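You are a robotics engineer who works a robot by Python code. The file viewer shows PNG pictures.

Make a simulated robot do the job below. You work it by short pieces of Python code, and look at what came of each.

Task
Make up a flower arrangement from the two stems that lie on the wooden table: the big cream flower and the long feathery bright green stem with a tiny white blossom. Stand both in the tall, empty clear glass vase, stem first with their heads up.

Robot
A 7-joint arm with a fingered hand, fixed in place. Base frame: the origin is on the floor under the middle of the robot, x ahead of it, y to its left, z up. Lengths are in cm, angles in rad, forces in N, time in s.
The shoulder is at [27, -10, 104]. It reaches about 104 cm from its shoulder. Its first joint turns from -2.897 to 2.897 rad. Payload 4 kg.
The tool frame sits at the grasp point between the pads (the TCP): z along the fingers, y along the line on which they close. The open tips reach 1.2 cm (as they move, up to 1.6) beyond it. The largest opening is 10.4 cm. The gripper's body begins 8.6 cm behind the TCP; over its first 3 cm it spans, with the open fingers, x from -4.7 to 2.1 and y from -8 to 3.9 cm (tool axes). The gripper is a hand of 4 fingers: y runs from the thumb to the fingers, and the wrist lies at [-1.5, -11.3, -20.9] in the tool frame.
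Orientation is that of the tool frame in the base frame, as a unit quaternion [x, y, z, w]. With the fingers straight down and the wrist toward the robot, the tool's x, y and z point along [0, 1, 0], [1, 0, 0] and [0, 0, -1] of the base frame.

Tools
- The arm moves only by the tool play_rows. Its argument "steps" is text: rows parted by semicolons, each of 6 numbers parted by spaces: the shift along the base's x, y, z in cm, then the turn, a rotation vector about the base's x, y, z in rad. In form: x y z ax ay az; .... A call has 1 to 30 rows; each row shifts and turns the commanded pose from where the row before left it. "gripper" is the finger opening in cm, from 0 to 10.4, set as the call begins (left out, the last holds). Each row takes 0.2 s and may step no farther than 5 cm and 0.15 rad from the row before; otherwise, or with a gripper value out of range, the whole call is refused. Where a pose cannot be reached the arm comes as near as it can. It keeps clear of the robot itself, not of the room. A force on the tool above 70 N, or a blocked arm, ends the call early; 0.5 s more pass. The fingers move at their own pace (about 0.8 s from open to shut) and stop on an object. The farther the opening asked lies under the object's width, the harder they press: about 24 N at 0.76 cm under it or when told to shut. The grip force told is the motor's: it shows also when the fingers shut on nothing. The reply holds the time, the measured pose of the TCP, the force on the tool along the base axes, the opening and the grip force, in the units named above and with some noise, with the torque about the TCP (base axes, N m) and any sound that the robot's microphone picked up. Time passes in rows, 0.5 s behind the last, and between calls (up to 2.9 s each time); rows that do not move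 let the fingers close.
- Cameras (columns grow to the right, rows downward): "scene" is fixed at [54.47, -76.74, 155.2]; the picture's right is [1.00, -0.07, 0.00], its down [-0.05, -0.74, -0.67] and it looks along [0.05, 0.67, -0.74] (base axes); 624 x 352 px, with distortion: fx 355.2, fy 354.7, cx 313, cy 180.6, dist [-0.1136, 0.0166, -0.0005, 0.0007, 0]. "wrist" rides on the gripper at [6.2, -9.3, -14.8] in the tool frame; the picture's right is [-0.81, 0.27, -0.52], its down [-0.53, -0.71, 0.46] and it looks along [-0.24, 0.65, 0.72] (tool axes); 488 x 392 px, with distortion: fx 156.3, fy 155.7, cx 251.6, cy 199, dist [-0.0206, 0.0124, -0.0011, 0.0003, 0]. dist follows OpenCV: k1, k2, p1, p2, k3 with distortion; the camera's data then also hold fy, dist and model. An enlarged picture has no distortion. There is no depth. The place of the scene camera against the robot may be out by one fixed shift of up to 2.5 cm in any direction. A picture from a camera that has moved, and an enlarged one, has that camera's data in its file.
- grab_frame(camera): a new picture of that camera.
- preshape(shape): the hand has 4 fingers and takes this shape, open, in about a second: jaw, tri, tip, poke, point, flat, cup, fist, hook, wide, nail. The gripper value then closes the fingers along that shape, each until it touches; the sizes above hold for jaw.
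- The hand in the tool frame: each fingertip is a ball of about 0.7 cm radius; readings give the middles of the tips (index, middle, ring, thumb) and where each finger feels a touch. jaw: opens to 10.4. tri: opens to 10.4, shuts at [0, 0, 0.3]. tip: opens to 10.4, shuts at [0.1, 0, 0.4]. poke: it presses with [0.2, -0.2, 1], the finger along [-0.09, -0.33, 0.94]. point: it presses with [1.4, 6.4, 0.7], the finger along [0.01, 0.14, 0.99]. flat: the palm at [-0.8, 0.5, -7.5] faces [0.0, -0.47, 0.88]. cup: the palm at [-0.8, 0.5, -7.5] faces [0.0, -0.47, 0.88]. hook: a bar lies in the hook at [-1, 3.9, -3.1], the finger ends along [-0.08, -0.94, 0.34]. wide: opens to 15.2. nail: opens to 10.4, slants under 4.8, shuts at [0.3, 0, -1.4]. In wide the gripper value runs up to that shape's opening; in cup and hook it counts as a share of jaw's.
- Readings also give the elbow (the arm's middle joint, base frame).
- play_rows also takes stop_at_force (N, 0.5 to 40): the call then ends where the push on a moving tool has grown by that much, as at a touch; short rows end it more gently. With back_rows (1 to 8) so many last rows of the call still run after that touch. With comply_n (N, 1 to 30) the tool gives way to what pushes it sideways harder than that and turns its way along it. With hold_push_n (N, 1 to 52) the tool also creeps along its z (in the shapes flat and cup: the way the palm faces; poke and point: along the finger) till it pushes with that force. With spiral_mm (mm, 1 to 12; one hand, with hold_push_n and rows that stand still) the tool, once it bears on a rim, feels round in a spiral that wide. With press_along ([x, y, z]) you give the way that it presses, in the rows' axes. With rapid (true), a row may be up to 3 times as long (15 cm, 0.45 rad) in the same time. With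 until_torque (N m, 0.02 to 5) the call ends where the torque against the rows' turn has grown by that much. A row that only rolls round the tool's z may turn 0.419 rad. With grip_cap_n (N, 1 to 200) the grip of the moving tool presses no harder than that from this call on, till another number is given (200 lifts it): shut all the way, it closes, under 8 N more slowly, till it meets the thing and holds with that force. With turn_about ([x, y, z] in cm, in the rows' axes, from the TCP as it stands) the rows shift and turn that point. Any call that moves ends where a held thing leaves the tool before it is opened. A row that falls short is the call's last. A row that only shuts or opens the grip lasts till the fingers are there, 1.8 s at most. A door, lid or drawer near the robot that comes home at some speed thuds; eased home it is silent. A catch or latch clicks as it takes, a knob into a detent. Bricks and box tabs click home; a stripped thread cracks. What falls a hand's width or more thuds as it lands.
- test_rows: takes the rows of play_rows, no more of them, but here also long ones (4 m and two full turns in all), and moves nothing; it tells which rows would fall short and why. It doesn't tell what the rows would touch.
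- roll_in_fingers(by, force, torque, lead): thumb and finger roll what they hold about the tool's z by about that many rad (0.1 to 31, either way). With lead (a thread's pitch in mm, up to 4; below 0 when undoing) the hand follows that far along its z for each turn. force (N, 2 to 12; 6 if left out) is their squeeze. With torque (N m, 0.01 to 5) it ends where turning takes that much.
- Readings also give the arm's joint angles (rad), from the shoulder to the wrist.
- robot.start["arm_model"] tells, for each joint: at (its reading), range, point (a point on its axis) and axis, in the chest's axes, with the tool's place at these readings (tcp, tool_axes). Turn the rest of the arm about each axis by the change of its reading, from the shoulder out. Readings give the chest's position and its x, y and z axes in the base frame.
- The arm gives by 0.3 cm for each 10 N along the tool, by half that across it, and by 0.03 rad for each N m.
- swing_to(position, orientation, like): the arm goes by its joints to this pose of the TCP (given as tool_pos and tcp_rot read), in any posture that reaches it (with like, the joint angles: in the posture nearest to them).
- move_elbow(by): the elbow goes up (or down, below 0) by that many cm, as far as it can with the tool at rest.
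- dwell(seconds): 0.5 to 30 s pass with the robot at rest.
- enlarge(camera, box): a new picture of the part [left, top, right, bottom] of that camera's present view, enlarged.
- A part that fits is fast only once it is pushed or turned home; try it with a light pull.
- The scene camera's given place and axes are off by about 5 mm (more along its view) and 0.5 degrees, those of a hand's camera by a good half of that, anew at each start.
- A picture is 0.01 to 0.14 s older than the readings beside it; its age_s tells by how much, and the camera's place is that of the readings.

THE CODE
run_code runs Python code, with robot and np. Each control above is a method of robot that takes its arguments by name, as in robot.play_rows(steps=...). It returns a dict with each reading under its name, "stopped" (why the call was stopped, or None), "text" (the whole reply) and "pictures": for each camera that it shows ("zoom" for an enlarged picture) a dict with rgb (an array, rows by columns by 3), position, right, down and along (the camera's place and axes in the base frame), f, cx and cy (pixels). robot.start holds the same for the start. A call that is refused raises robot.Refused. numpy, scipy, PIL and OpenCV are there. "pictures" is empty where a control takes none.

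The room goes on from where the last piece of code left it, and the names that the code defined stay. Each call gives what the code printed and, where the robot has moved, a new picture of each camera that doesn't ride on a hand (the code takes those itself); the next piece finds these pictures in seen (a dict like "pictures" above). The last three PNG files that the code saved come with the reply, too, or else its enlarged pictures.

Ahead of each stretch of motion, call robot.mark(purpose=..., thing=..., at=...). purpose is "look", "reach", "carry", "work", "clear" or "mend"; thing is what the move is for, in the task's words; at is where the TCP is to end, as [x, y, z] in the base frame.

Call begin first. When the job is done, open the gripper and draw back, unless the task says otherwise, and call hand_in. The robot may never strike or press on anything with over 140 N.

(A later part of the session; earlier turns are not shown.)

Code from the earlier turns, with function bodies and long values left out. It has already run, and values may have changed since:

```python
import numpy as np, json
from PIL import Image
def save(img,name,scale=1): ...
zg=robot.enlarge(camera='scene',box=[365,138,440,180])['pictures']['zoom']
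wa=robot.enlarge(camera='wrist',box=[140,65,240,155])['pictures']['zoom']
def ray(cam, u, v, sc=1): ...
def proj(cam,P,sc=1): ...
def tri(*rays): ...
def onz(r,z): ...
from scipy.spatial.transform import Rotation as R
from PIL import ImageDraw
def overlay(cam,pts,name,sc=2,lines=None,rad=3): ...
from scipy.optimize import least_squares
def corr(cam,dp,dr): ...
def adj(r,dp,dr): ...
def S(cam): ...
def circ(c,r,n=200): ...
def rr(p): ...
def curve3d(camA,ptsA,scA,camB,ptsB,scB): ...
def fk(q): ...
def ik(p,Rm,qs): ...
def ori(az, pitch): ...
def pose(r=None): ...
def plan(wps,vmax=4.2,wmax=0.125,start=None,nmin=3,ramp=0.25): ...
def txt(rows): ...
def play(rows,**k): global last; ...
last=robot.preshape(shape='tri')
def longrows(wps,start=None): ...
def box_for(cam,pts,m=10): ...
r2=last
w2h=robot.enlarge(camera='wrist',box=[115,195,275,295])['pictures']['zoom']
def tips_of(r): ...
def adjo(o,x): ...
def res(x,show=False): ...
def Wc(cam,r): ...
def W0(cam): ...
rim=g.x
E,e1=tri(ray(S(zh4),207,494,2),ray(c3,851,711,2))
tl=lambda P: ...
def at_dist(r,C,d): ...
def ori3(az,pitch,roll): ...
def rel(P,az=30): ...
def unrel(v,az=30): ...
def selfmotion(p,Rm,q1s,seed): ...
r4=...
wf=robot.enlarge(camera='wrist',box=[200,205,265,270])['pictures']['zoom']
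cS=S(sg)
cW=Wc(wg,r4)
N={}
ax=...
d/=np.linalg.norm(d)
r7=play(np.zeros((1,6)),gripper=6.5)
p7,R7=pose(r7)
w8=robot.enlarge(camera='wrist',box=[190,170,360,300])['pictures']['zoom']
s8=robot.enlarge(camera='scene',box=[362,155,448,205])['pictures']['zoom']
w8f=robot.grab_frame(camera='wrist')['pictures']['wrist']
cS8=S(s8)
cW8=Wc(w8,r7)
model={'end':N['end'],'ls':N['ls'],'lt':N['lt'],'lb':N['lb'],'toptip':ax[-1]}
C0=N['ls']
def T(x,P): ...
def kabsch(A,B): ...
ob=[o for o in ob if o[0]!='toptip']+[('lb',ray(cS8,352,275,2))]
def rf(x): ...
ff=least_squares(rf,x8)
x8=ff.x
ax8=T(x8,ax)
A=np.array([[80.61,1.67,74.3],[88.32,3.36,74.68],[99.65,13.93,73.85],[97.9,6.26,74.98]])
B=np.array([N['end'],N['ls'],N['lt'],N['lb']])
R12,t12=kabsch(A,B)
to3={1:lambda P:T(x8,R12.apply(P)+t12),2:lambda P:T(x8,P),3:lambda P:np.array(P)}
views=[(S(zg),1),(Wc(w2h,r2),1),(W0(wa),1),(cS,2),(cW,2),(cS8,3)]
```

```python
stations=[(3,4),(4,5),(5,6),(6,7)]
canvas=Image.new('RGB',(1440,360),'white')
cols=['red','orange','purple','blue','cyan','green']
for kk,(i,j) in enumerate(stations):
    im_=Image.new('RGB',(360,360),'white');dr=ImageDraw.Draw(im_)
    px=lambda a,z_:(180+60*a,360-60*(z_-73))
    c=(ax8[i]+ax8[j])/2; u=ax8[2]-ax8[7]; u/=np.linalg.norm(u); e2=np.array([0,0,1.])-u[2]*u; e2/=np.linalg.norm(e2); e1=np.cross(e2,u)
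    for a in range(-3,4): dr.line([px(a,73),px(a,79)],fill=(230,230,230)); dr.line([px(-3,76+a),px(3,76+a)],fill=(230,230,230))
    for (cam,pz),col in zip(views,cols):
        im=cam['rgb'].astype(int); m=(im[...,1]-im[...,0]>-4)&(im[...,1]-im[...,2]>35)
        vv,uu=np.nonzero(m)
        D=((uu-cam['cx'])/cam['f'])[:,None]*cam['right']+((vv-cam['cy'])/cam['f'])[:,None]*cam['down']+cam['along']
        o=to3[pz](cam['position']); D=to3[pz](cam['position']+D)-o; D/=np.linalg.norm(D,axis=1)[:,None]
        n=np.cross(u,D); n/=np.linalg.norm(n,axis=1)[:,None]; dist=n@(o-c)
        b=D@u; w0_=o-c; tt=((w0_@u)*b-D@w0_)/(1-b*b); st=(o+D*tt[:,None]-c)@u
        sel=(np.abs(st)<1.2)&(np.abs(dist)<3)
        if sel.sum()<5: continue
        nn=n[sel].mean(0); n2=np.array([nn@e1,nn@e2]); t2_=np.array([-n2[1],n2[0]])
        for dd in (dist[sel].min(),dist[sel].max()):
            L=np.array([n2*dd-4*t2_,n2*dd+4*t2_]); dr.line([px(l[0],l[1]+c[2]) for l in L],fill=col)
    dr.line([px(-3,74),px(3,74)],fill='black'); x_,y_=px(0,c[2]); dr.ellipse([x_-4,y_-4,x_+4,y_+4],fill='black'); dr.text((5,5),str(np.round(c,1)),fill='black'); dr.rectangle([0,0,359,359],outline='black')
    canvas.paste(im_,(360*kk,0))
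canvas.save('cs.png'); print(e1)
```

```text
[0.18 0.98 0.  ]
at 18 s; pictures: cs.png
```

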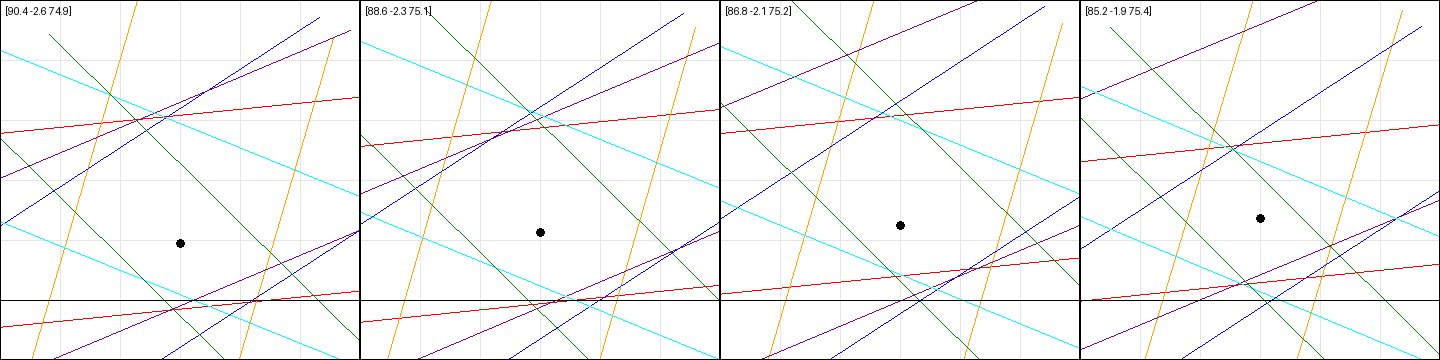

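```python
cF=Wc(wf,r4)
for a,b in [((570,390),(320,512)),((607,390),(253,455)),((735,463),(300,268)),((372,452),(400,635)),((490,419),(330,580)),((322,515),(510,615)),((825,600),(380,160)),((283,635),(665,588))]:
    print(a,b,*tri(ray(cS8,*a,2),ray(cF,*b,2)))
# finger joints in the tool frame from the last two views
def tl7(P): return (P-p7)@R7
print('idx DIP',[tl7(tri(ray(cS8,905,385,2),ray(cW8,u_,v_,3))[0]) for u_,v_ in[(600,255)]])
print('mid PIP',tl7(onz(ray(cS8,872,315,2),79)),'mid DIP',tl7(onz(ray(cS8,835,395,2),76.5)))
```

```text
(570, 390) (320, 512) [86.19 -8.27 77.87] [array([-0.24,  0.08, -0.02]), array([ 0.24, -0.08,  0.02])]
(607, 390) (253, 455) [87.48 -8.09 77.52] [array([ 0.11, -0.04,  0.01]), array([-0.11,  0.04, -0.01])]
(735, 463) (300, 268) [ 89.41 -10.98  78.32] [array([ 0.2 , -0.06,  0.04]), array([-0.2 ,  0.06, -0.04])]
(372, 452) (400, 635) [82.79 -8.31 76.04] [array([ 0.27, -0.1 ,  0.01]), array([-0.27,  0.1 , -0.01])]
(490, 419) (330, 580) [84.93 -7.94 76.65] [array([-0.09,  0.03, -0.01]), array([ 0.09, -0.03,  0.01])]
(322, 515) (510, 615) [ 81.35 -10.14  76.18] [array([ 0.31, -0.12,  0.  ]), array([-0.31,  0.12, -0.  ])]
(825, 600) (380, 160) [ 90.25 -14.33  77.83] [array([-0.03,  0.01, -0.01]), array([ 0.03, -0.01,  0.01])]
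(283, 635) (665, 588) [ 79.54 -13.18  76.17] [array([-0.05,  0.02,  0.  ]), array([ 0.05, -0.02, -0.  ])]
idx DIP [array([ 0.88,  4.75, -0.52])]
mid PIP [-0.49  5.5  -3.14] mid DIP [-0.63  5.56 -0.63]
at 18 s; pictures: none, as the robot has not moved
```

```python
G3=np.array([87.9,-2.05,76.0]); RG3=ori(-10,-3)
rows,pp,rm=plan([([91.6,-2.3,77.6],ori(-14,-2)),(G3,RG3)],vmax=1.8,nmin=6); print(pp)
robot.mark(purpose='mend',thing='the feathery bright green stem',at=list(G3))
r9=play(rows,gripper=4.8)
p9,R9=pose(r9)
w9=robot.enlarge(camera='wrist',box=[120,140,340,310])['pictures']['zoom']
s9=robot.enlarge(camera='scene',box=[362,150,448,205])['pictures']['zoom']
overlay(Wc(w9,r9),list(ax8)+list(tips_of(r9)),'w9.png',sc=3); overlay(S(s9),list(ax8),'s9.png')
```

```text
[[94.97 -2.54 75.84]
 [94.3  -2.49 76.35]
 [92.91 -2.39 77.23]
 [91.5  -2.29 77.6 ]
 [90.06 -2.19 77.27]
 [88.61 -2.1  76.47]
 [87.9  -2.05 76.  ]]
time: 19.5
tool_pos: [87.97, -2.23, 76.08]
tcp_rot: [0.996, -0.086, -0.027, -0.003]
contact_force: [0.1, 1.1, 0.8]
torque: [-0.01, 0.04, 0.01]
gripper_width: 4.82
grasp_force: 0.0
shape: tri
fingertips: [[0.86, 3.11, 0.39], [-0.91, 3.13, 0.42], [-2.5, -0.69, -5.46], [0.0, -3.22, 0.17]]
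joint angles: [2.269, -1.319, 2.086, 1.44, 0.496, 1.105, 1.639]
elbow: [56.1, 19.56, 112.65]
joints allow a turn about the tool's z of: [1.571, -1.222]
chest position: [27.3, 0.04, 103.88]
chest axes: [[1.0, 0.0, -0.0019], [0.0, 1.0, -0.0002], [0.0019, 0.0002, 1.0]]
at 20 s; pictures: scene, w9.png, s9.png
```

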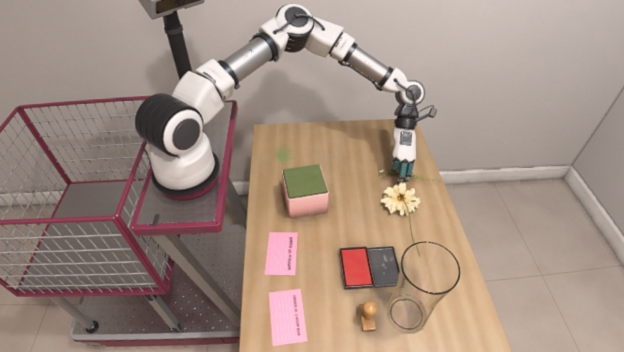

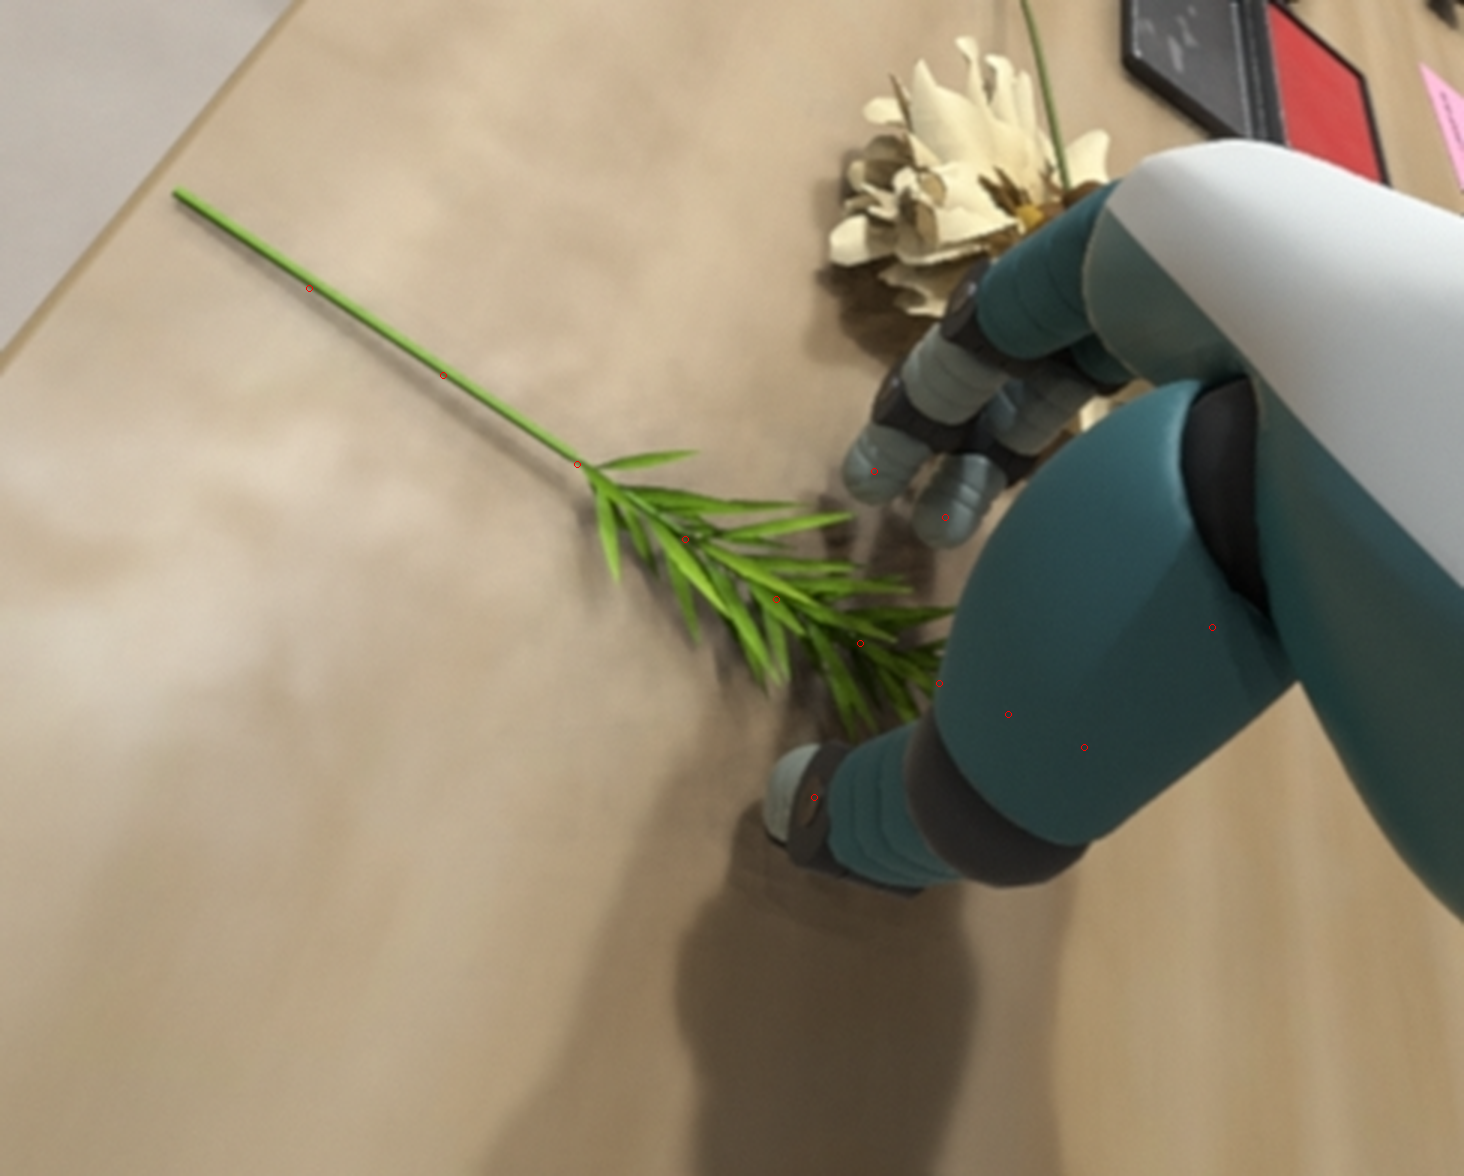

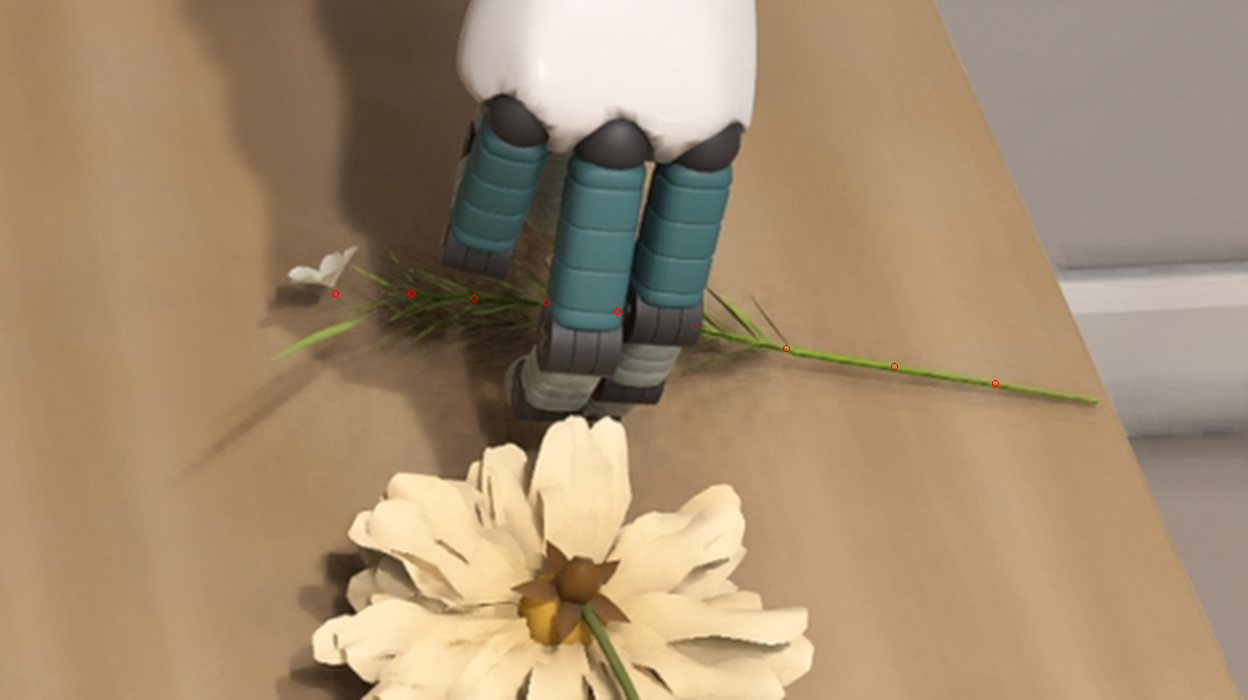

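```python
r10=play(np.zeros((1,6)),gripper=0,grip_cap_n=2)
def look(tag,r,wb=[120,140,340,310],sb=[362,140,448,205],pts=None):
    w_=robot.enlarge(camera='wrist',box=wb)['pictures']['zoom']; s_=robot.enlarge(camera='scene',box=sb)['pictures']['zoom']
    overlay(Wc(w_,r),pts,f'w{tag}.png',sc=3); overlay(S(s_),pts,f's{tag}.png'); return Wc(w_,r),S(s_)
cW10,cS10=look(10,r10,pts=list(ax8))
```

```text
time: 20.8
tool_pos: [87.99, -2.22, 76.08]
tcp_rot: [0.996, -0.086, -0.027, -0.003]
contact_force: [0.3, 0.0, 0.2]
mean force: [-0.03, -0.16, -0.04]
torque: [-0.03, -0.01, -0.03]
gripper_width: 2.44
grasp_force: 0.2
shape: tri
fingertips: [[0.95, 2.19, 0.37], [-0.97, 1.37, 0.41], [-2.5, -0.69, -5.46], [0.01, -2.43, 0.28]]
touch: [[0.87, 1.49, 0.3], [-0.92, 0.81, 0.27], -, [-0.14, -1.83, 0.21]]
joint angles: [2.271, -1.321, 2.086, 1.438, 0.496, 1.108, 1.641]
elbow: [56.1, 19.56, 112.65]
joints allow a turn about the tool's z of: [1.571, -1.222]
chest position: [27.3, 0.04, 103.88]
chest axes: [[1.0, 0.0, -0.0019], [0.0, 1.0, -0.0001], [0.0019, 0.0001, 1.0]]
at 21 s; pictures: scene, w10.png, s10.png
```

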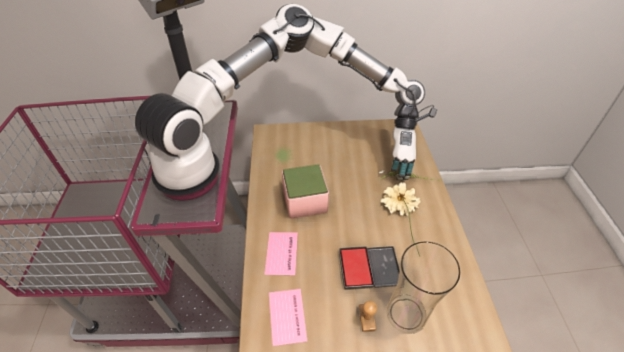

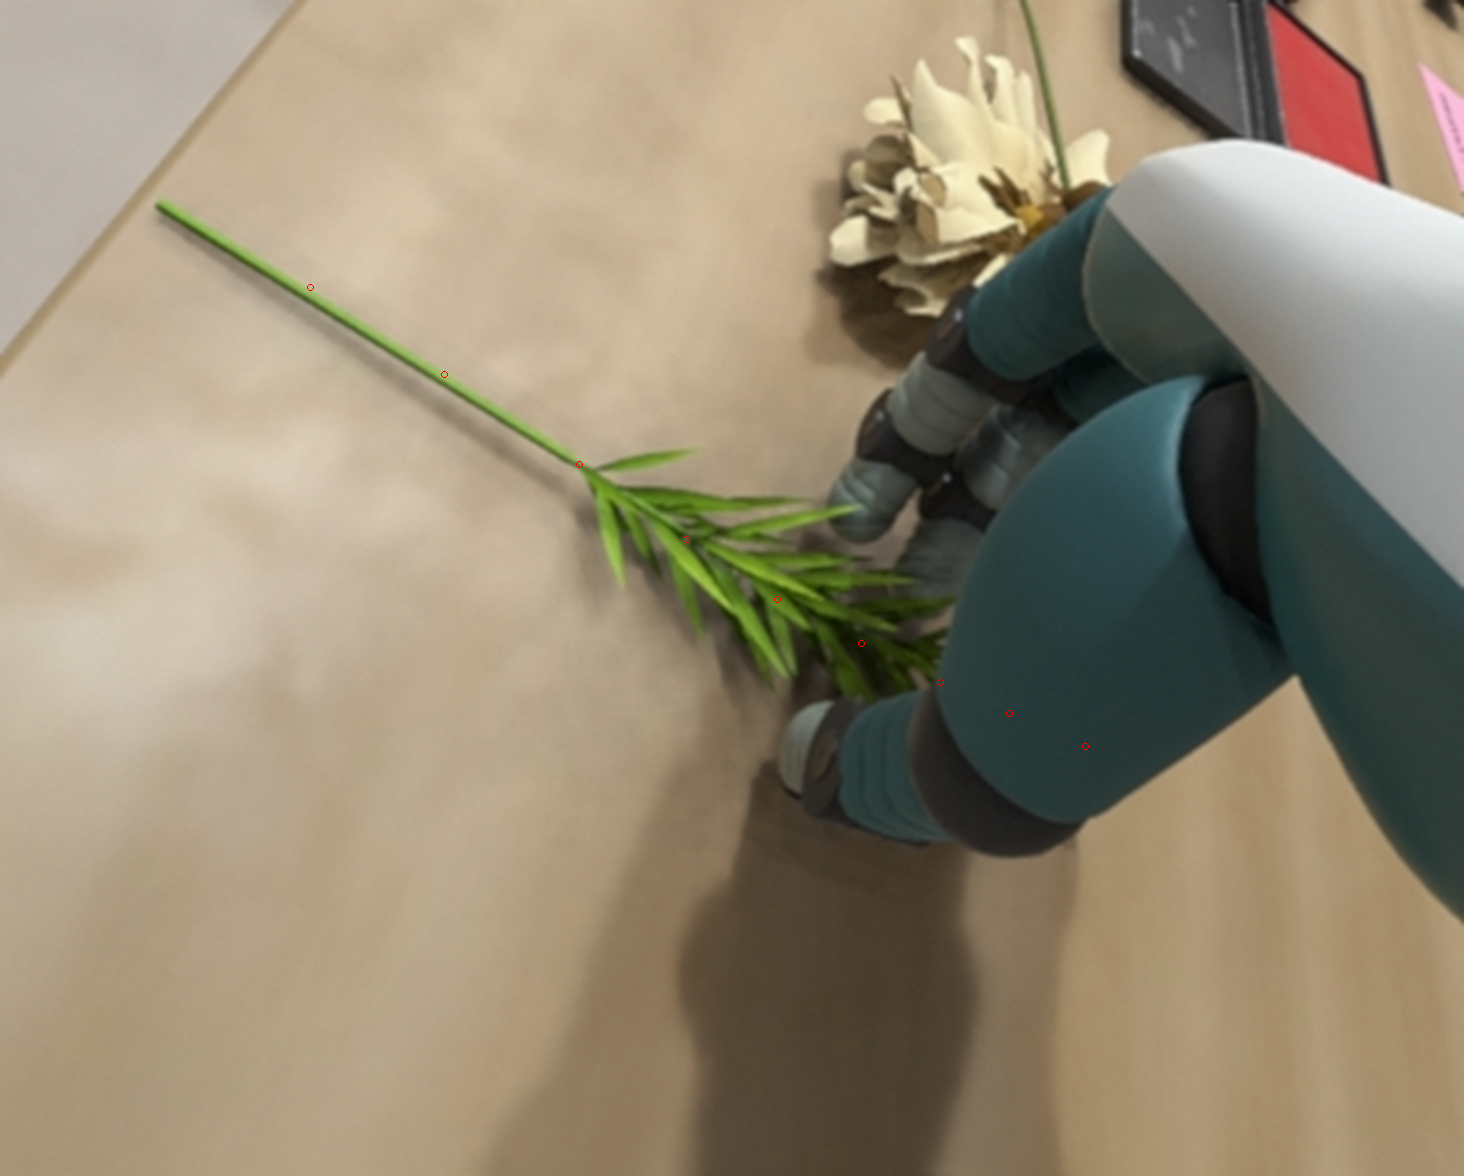

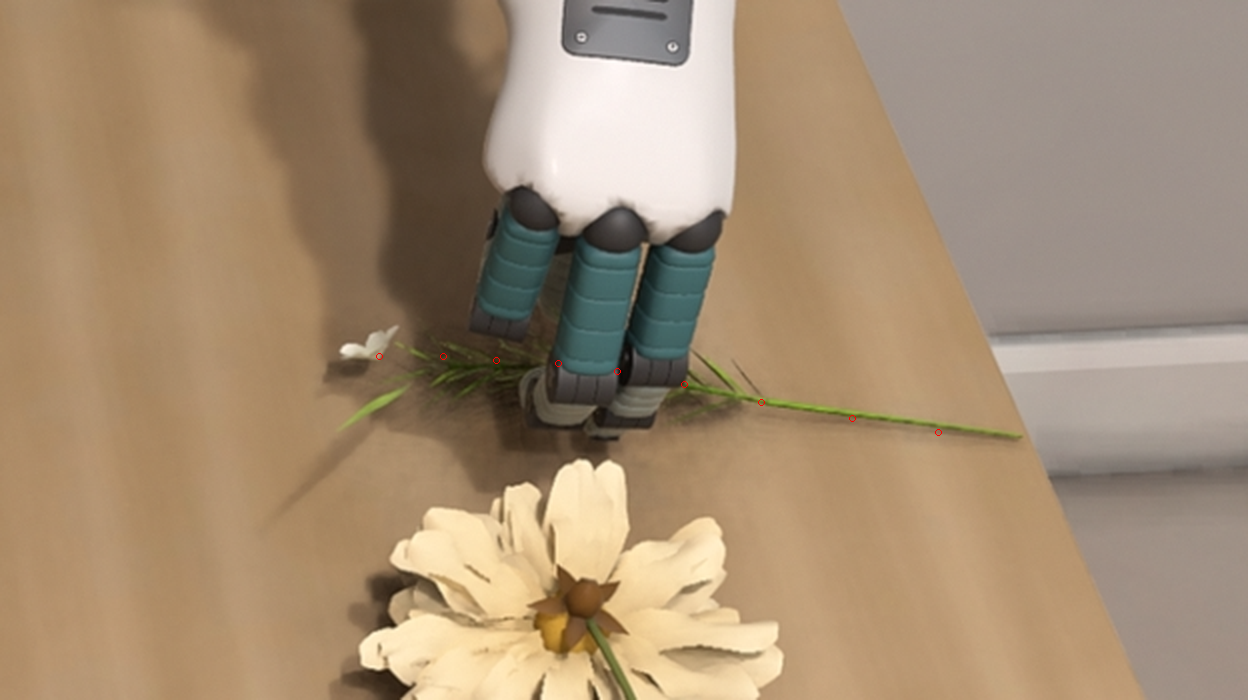

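```python
r11=play(np.zeros((2,6)))
cW11,cS11=look(11,r11,pts=list(ax8))
```

```text
time: 21.4
tool_pos: [87.99, -2.22, 76.08]
tcp_rot: [0.996, -0.086, -0.027, -0.003]
contact_force: [-0.9, -0.3, 0.3]
mean force: [0.12, -0.11, -0.25]
torque: [-0.01, -0.04, 0.0]
gripper_width: 2.34
grasp_force: 2.4
shape: tri
fingertips: [[0.91, 2.1, 0.39], [-0.8, 1.48, 0.39], [-2.52, -0.62, -5.8], [0.05, -2.3, 0.26]]
touch: [[0.92, 1.62, 0.22], [-1.01, 0.81, 0.37], -, [-0.08, -1.67, 0.22]]
joint angles: [2.271, -1.321, 2.086, 1.438, 0.496, 1.107, 1.641]
elbow: [56.1, 19.56, 112.65]
joints allow a turn about the tool's z of: [1.571, -1.222]
chest position: [27.3, 0.04, 103.88]
chest axes: [[1.0, 0.0, -0.0019], [0.0, 1.0, -0.0001], [0.0019, 0.0001, 1.0]]
at 21 s; pictures: scene, w11.png, s11.png
```

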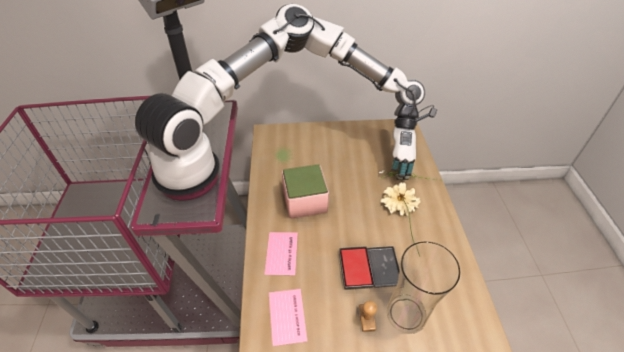

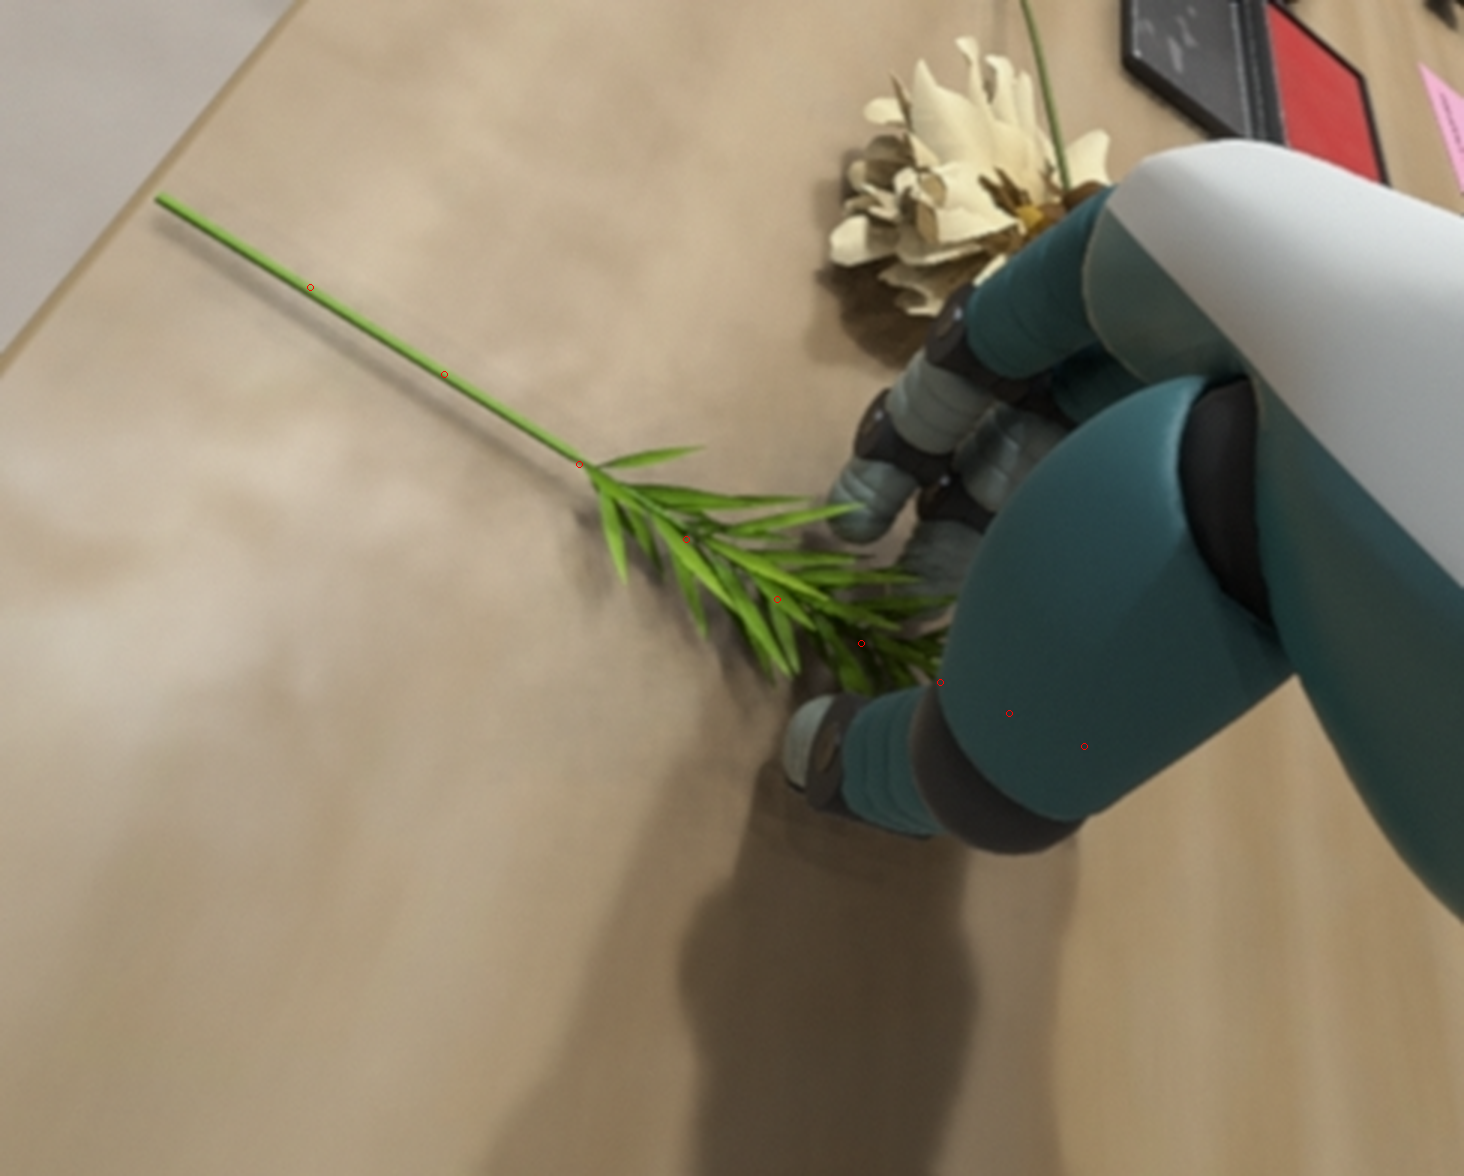

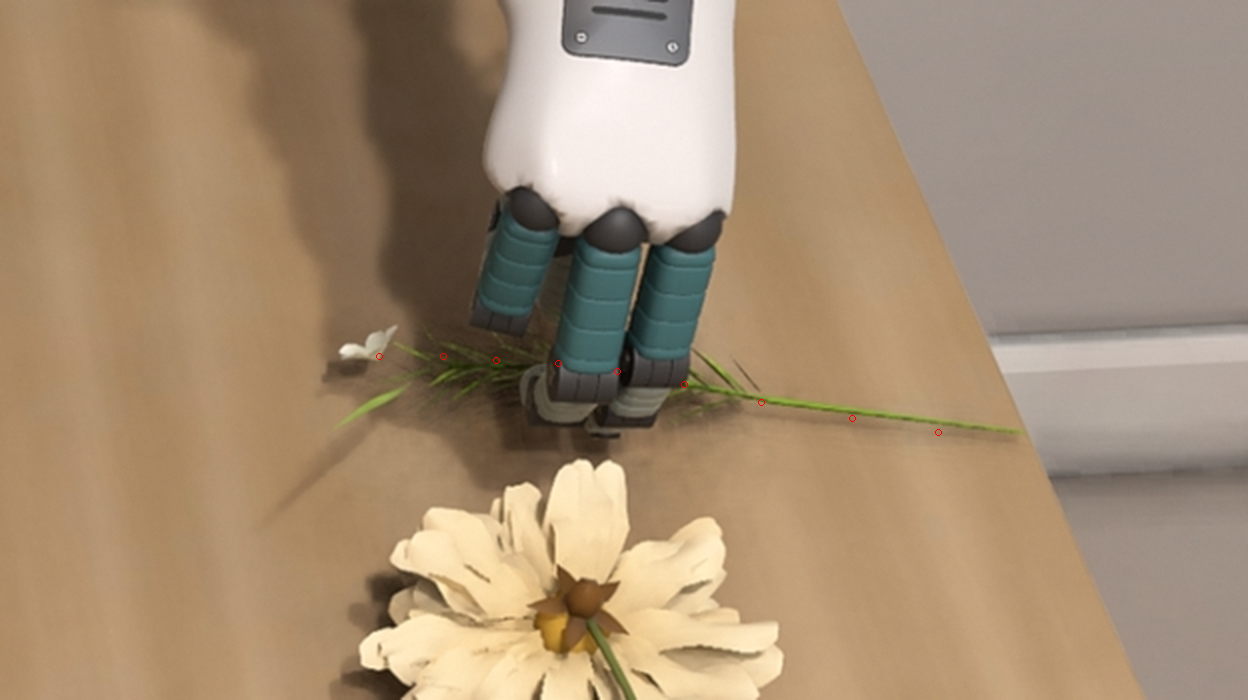

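```python
p11,R11=pose(r11)
E11,e=tri(ray(cS11,1019,431,2),ray(cW11,157,198,3)); L11,e_=tri(ray(cS11,768,403,2),ray(cW11,592,468,3))
print((E11-p11)@R11,(L11-p11)@R11,e,e_)
Prel2=rim[:3]+[0,0,2]
robot.mark(purpose='carry',thing='the feathery bright green stem',at=list(Prel2))
rows,pp,rm=plan([(p11+[0,0,7],R11)],vmax=2.0,nmin=5)
r12=play(rows)
p12,R12_=pose(r12)
cW12,cS12=look(12,r12,sb=[362,115,460,190],pts=[p12+R12_@((v-p11)@R11) for v in (E11,L11)])
```

```text
[13.17  0.44  0.95] [5.68 0.39 1.04] [array([ 0.06, -0.01,  0.02]), array([-0.06,  0.01, -0.02])] [array([-0.17,  0.08, -0.01]), array([ 0.17, -0.08,  0.01])]
time: 22.8
tool_pos: [87.79, -2.15, 82.94]
tcp_rot: [0.996, -0.086, -0.027, -0.003]
contact_force: [-0.2, -0.2, -0.1]
torque: [0.0, 0.02, 0.03]
gripper_width: 2.34
grasp_force: 1.8
shape: tri
fingertips: [[0.91, 2.1, 0.39], [-0.8, 1.48, 0.39], [-2.5, -0.6, -5.9], [0.05, -2.3, 0.26]]
touch: [[0.91, 1.63, 0.22], [-1.08, 0.73, 0.33], -, [0.02, -1.72, 0.16]]
joint angles: [2.248, -1.225, 2.03, 1.456, 0.443, 1.176, 1.606]
elbow: [55.26, 19.46, 116.58]
joints allow a turn about the tool's z of: [1.571, -1.222]
chest position: [27.3, 0.04, 103.88]
chest axes: [[1.0, 0.0, -0.0019], [0.0, 1.0, -0.0001], [0.0019, 0.0001, 1.0]]
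at 23 s; pictures: scene, w12.png, s12.png
```

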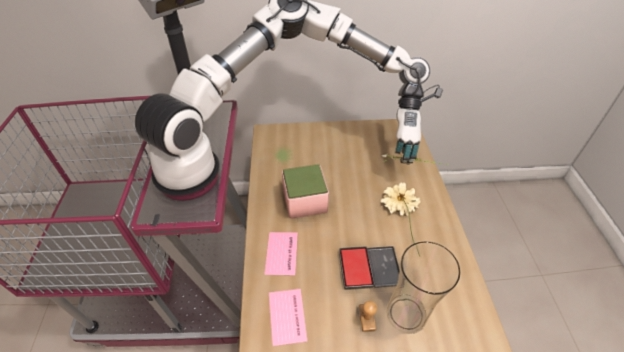

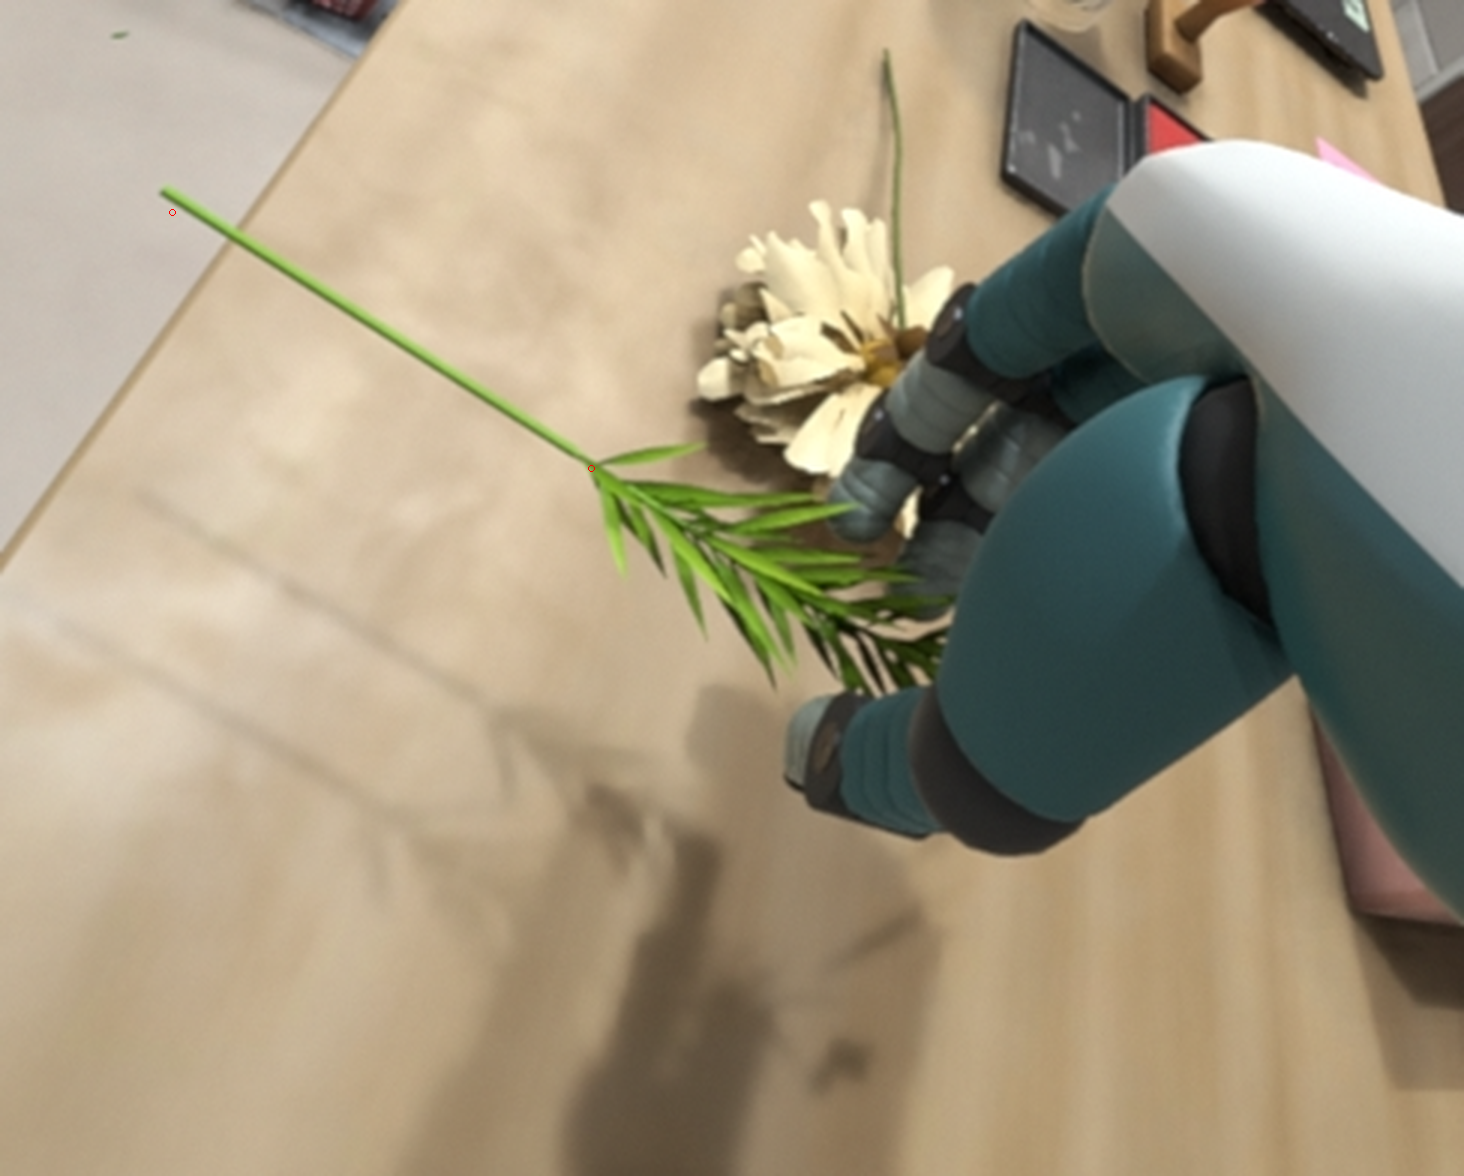

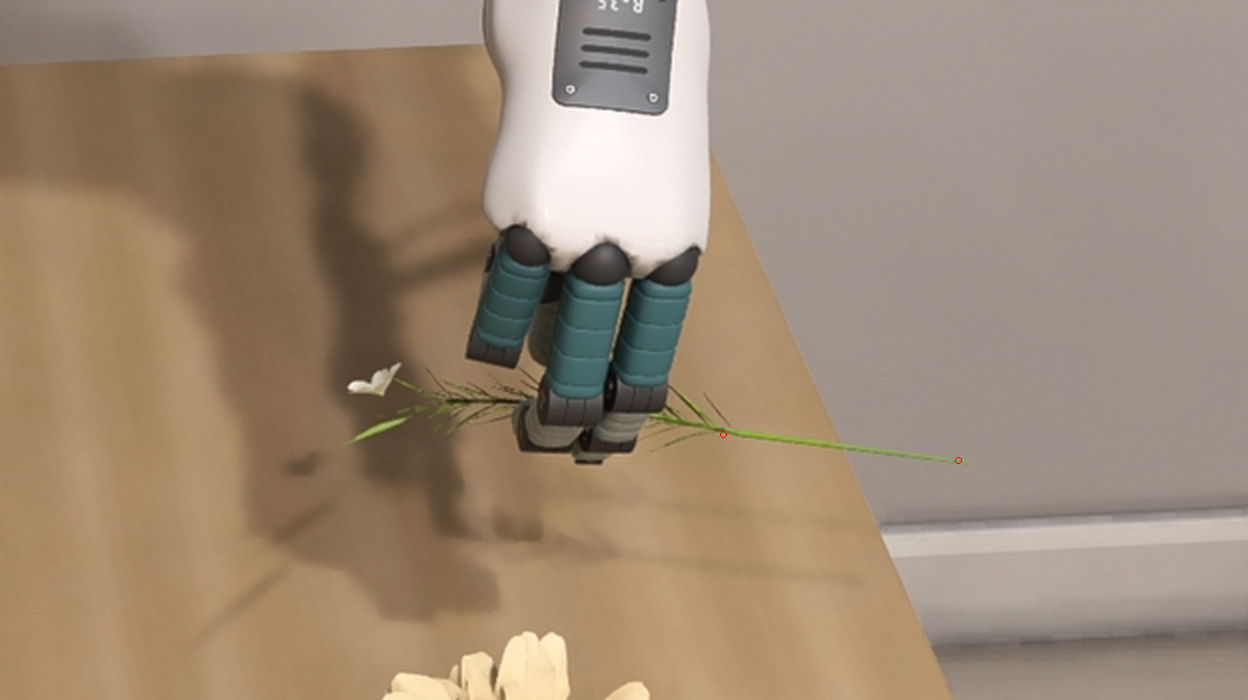

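```python
gp={'end':np.array([13.5,0.7,0.9]),'ls':np.array([5.7,0.4,1.0]),'top':np.array([-6.0,0.3,0.2]),'lt':(T(x8,N['lt'])+[0,-0.5,0]-p11)@R11}
print(gp)
az=45
def relR(az,phi,rho): return ori(az,-90+phi)@R.from_rotvec([0,0,np.radians(rho)]).as_matrix()
Rrel=relR(az,10,6); hz=ori(az,-90)[:,2]; hy=ori(az,-90)[:,1]
Prel=rim[:3]-2.3*hy+1.2*hz+[0,0,2.2]
rl=lambda P:np.array([(P-rim[:3])@hy,(P-rim[:3])@hz,P[2]-rim[2]])
for k,v in gp.items(): print(k,rl(Prel+Rrel@v))
for v in ([0.8,-3.9,0.3],[1.0,-4.8,-2],[1.5,-5,-5],[2.4,-5,-8],[1.7,3.7,0.4],[2.2,5,-3],[2.4,2.6,-8],[7.5,-9.3,-14.8]): print(v,rl(Prel+Rrel@np.array(v)))
Rab=relR(az,6,3); Pab=rim[:3]-1.4*hy+0.8*hz+[0,0,16]
w=[([87.5,-8,95],ori(0,-17)),([84.5,-27,110],ori(25,-56)),(Pab,Rab)]
rows,pp,rm=plan(w,vmax=3.4,wmax=0.095); print(len(rows))
ends=np.array([p_+r_@gp['end'] for p_,r_ in zip(pp,rm)])
for p_,e_ in zip(pp,ends): print(p_,e_,round(np.linalg.norm(e_[:2]-rim[:2]),1))
ex=longrows([(Prel,Rrel),(Prel-9*hz+[0,0,1.5],Rrel)],start=(Pab,Rab))
t=robot.test_rows(steps=txt(np.r_[rows,ex]))['text']; print(t)
q=np.array(last['joint angles'])
for i,(p_,r_) in enumerate(list(zip(pp,rm))+[(Prel,Rrel)]):
    q,e=ik(p_,r_,q)
    if i%3==0 or i>len(pp)-2: print(q,round(e,2),fk(q)[2][[3,5]].ravel())
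```

```text
{'end': array([13.5,  0.7,  0.9]), 'ls': array([5.7, 0.4, 1. ]), 'top': array([-6. ,  0.3,  0.2]), 'lt': array([-7.93,  7.63, -3.51])}
end [ -0.19  -0.23 -11.11]
ls [-1.31  1.21 -3.52]
top [-2.63  2.44  8.07]
lt [ 4.46 -0.74 11.36]
[0.8, -3.9, 0.3] [-6.1   1.29  0.96]
[1.0, -4.8, -2] [-6.97 -1.03  1.07]
[1.5, -5, -5] [-7.12 -4.07  1.08]
[2.4, -5, -8] [-7.02 -7.18  0.72]
[1.7, 3.7, 0.4] [1.56 1.37 0.85]
[2.2, 5, -3] [ 2.9  -2.04  1.08]
[2.4, 2.6, -8] [ 0.54 -7.05  1.51]
[7.5, -9.3, -14.8] [-10.77 -14.84  -3.53]
21
[87.79 -2.15 82.94] [100.9   -5.14  81.31] 45.4
[87.77 -2.52 83.79] [100.89  -5.35  81.94] 45.2
[87.75 -3.17 85.3 ] [100.86  -5.73  83.07] 44.9
[87.71 -4.12 87.44] [100.79  -6.3   84.68] 44.4
[87.65 -5.4  90.18] [100.64  -7.07  86.73] 43.6
[87.56 -7.06 93.39] [100.35  -8.1   89.06] 42.6
[87.44 -8.88 96.37] [99.93 -9.27 91.12] 41.3
[ 87.29 -10.87  99.08] [ 99.32 -10.63  92.85] 39.8
[ 87.09 -13.02 101.51] [ 98.53 -12.18  94.3 ] 38.1
[ 86.82 -15.33 103.68] [ 97.52 -13.96  95.48] 36.1
[ 86.47 -17.79 105.58] [ 96.31 -15.97  96.44] 33.7
[ 86.03 -20.38 107.21] [ 94.91 -18.25  97.2 ] 31.0
[ 85.47 -23.1  108.57] [ 93.34 -20.81  97.78] 28.0
[ 84.79 -25.93 109.66] [ 91.62 -23.64  98.19] 24.7
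[ 83.96 -28.86 110.49] [ 89.8  -26.76  98.45] 21.1
[ 83.01 -31.89 111.08] [ 87.89 -30.12  98.57] 17.3
[ 81.95 -34.99 111.48] [ 85.93 -33.68  98.6 ] 13.2
[ 80.8  -38.14 111.73] [ 83.93 -37.39  98.57] 9.0
[ 79.83 -40.74 111.87] [ 82.27 -40.51  98.54] 5.5
[ 79.07 -42.75 111.94] [ 80.99 -42.92  98.53] 2.7
[ 78.53 -44.15 111.98] [ 80.09 -44.61  98.53] 0.8
[ 78.23 -44.94 112.  ] [ 79.59 -45.57  98.54] 0.3
every row is in reach
fingertips at the last pose, as now bent (base frame): [[85.2, -40.0, 99.0], [84.3, -39.6, 100.6], [87.0, -33.8, 103.1], [82.0, -36.8, 99.4]]
[ 2.25 -1.23  2.03  1.45  0.44  1.18  1.61] 0.0 [ 55.2   19.27 116.52  89.37   9.06 103.93]
[ 2.29 -1.16  2.02  1.43  0.37  1.24  1.48] 0.0 [ 55.68  17.51 119.16  90.38   7.06 108.35]
[ 2.39 -1.06  2.    1.33  0.22  1.39  1.21] 0.0 [ 56.91  13.27 123.3   92.57   2.58 116.65]
[ 2.51 -1.01  2.01  1.2   0.05  1.52  0.88] 0.0 [ 58.85   8.82 124.98  94.84  -2.41 122.06]
[ 2.59 -1.    2.01  1.17 -0.14  1.5   0.57] 0.0 [ 60.1    6.02 125.36  95.41  -7.39 123.52]
[ 2.6  -1.    1.96  1.32 -0.35  1.27  0.39] 0.0 [ 60.08   5.7  125.62  92.82 -12.75 121.39]
[ 2.58 -1.04  1.87  1.55 -0.57  0.92  0.38] 0.0 [ 60.51   6.38 124.42  87.72 -18.88 117.23]
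[ 2.59 -1.09  1.81  1.65 -0.67  0.74  0.42] 0.0 [ 61.45   6.55 122.63  84.81 -22.22 115.1 ]
[ 2.6  -1.3   1.89  1.73 -0.57  0.65  0.66] 0.0 [ 64.14   8.12 114.01  83.76 -21.96 102.14]
at 23 s; pictures: scene
```

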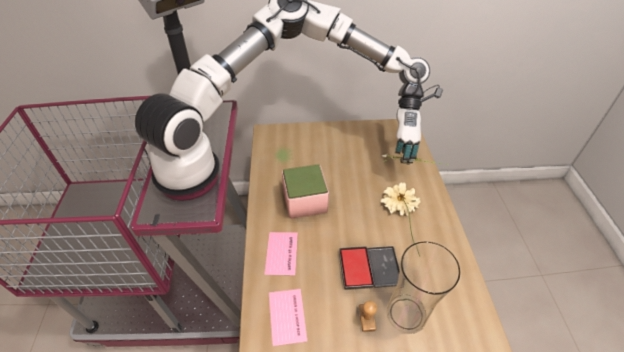

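```python
robot.mark(purpose='carry',thing='the feathery bright green stem',at=list(Prel))
r13=play(rows)
p13,R13=pose(r13)
w_=robot.enlarge(camera='wrist',box=[60,60,340,310])['pictures']['zoom']; s_=robot.enlarge(camera='scene',box=[360,170,500,345])['pictures']['zoom']
cW13,cS13=Wc(w_,r13),S(s_)
pts=[p13+R13@v for v in gp.values()]
overlay(cW13,pts,'w13.png',sc=3,lines=[circ(rim[:3],rim[3])]); overlay(cS13,pts,'s13.png',sc=3,lines=[circ(rim[:3],rim[3])])
```

```text
time: 28.2
tool_pos: [78.43, -44.91, 112.06]
tcp_rot: [0.694, 0.265, -0.612, 0.273]
contact_force: [0.1, 0.1, 0.1]
torque: [0.01, 0.0, -0.01]
gripper_width: 2.4
grasp_force: 2.6
shape: tri
fingertips: [[0.91, 2.1, 0.39], [-0.87, 1.29, 0.43], [-2.5, -0.6, -5.9], [-0.05, -2.37, 0.28]]
touch: [[0.95, 1.49, 0.28], [-1.17, 0.78, 0.23], -, [-0.1, -1.75, 0.22]]
joint angles: [2.59, -1.087, 1.81, 1.656, -0.681, 0.745, 0.426]
elbow: [61.29, 6.9, 122.95]
joints allow a turn about the tool's z of: [1.571, -1.222]
chest position: [27.22, -0.01, 103.81]
chest axes: [[1.0, 0.0, -0.0019], [0.0, 1.0, 0.0006], [0.0019, -0.0006, 1.0]]
at 28 s; pictures: scene, w13.png, s13.png
```

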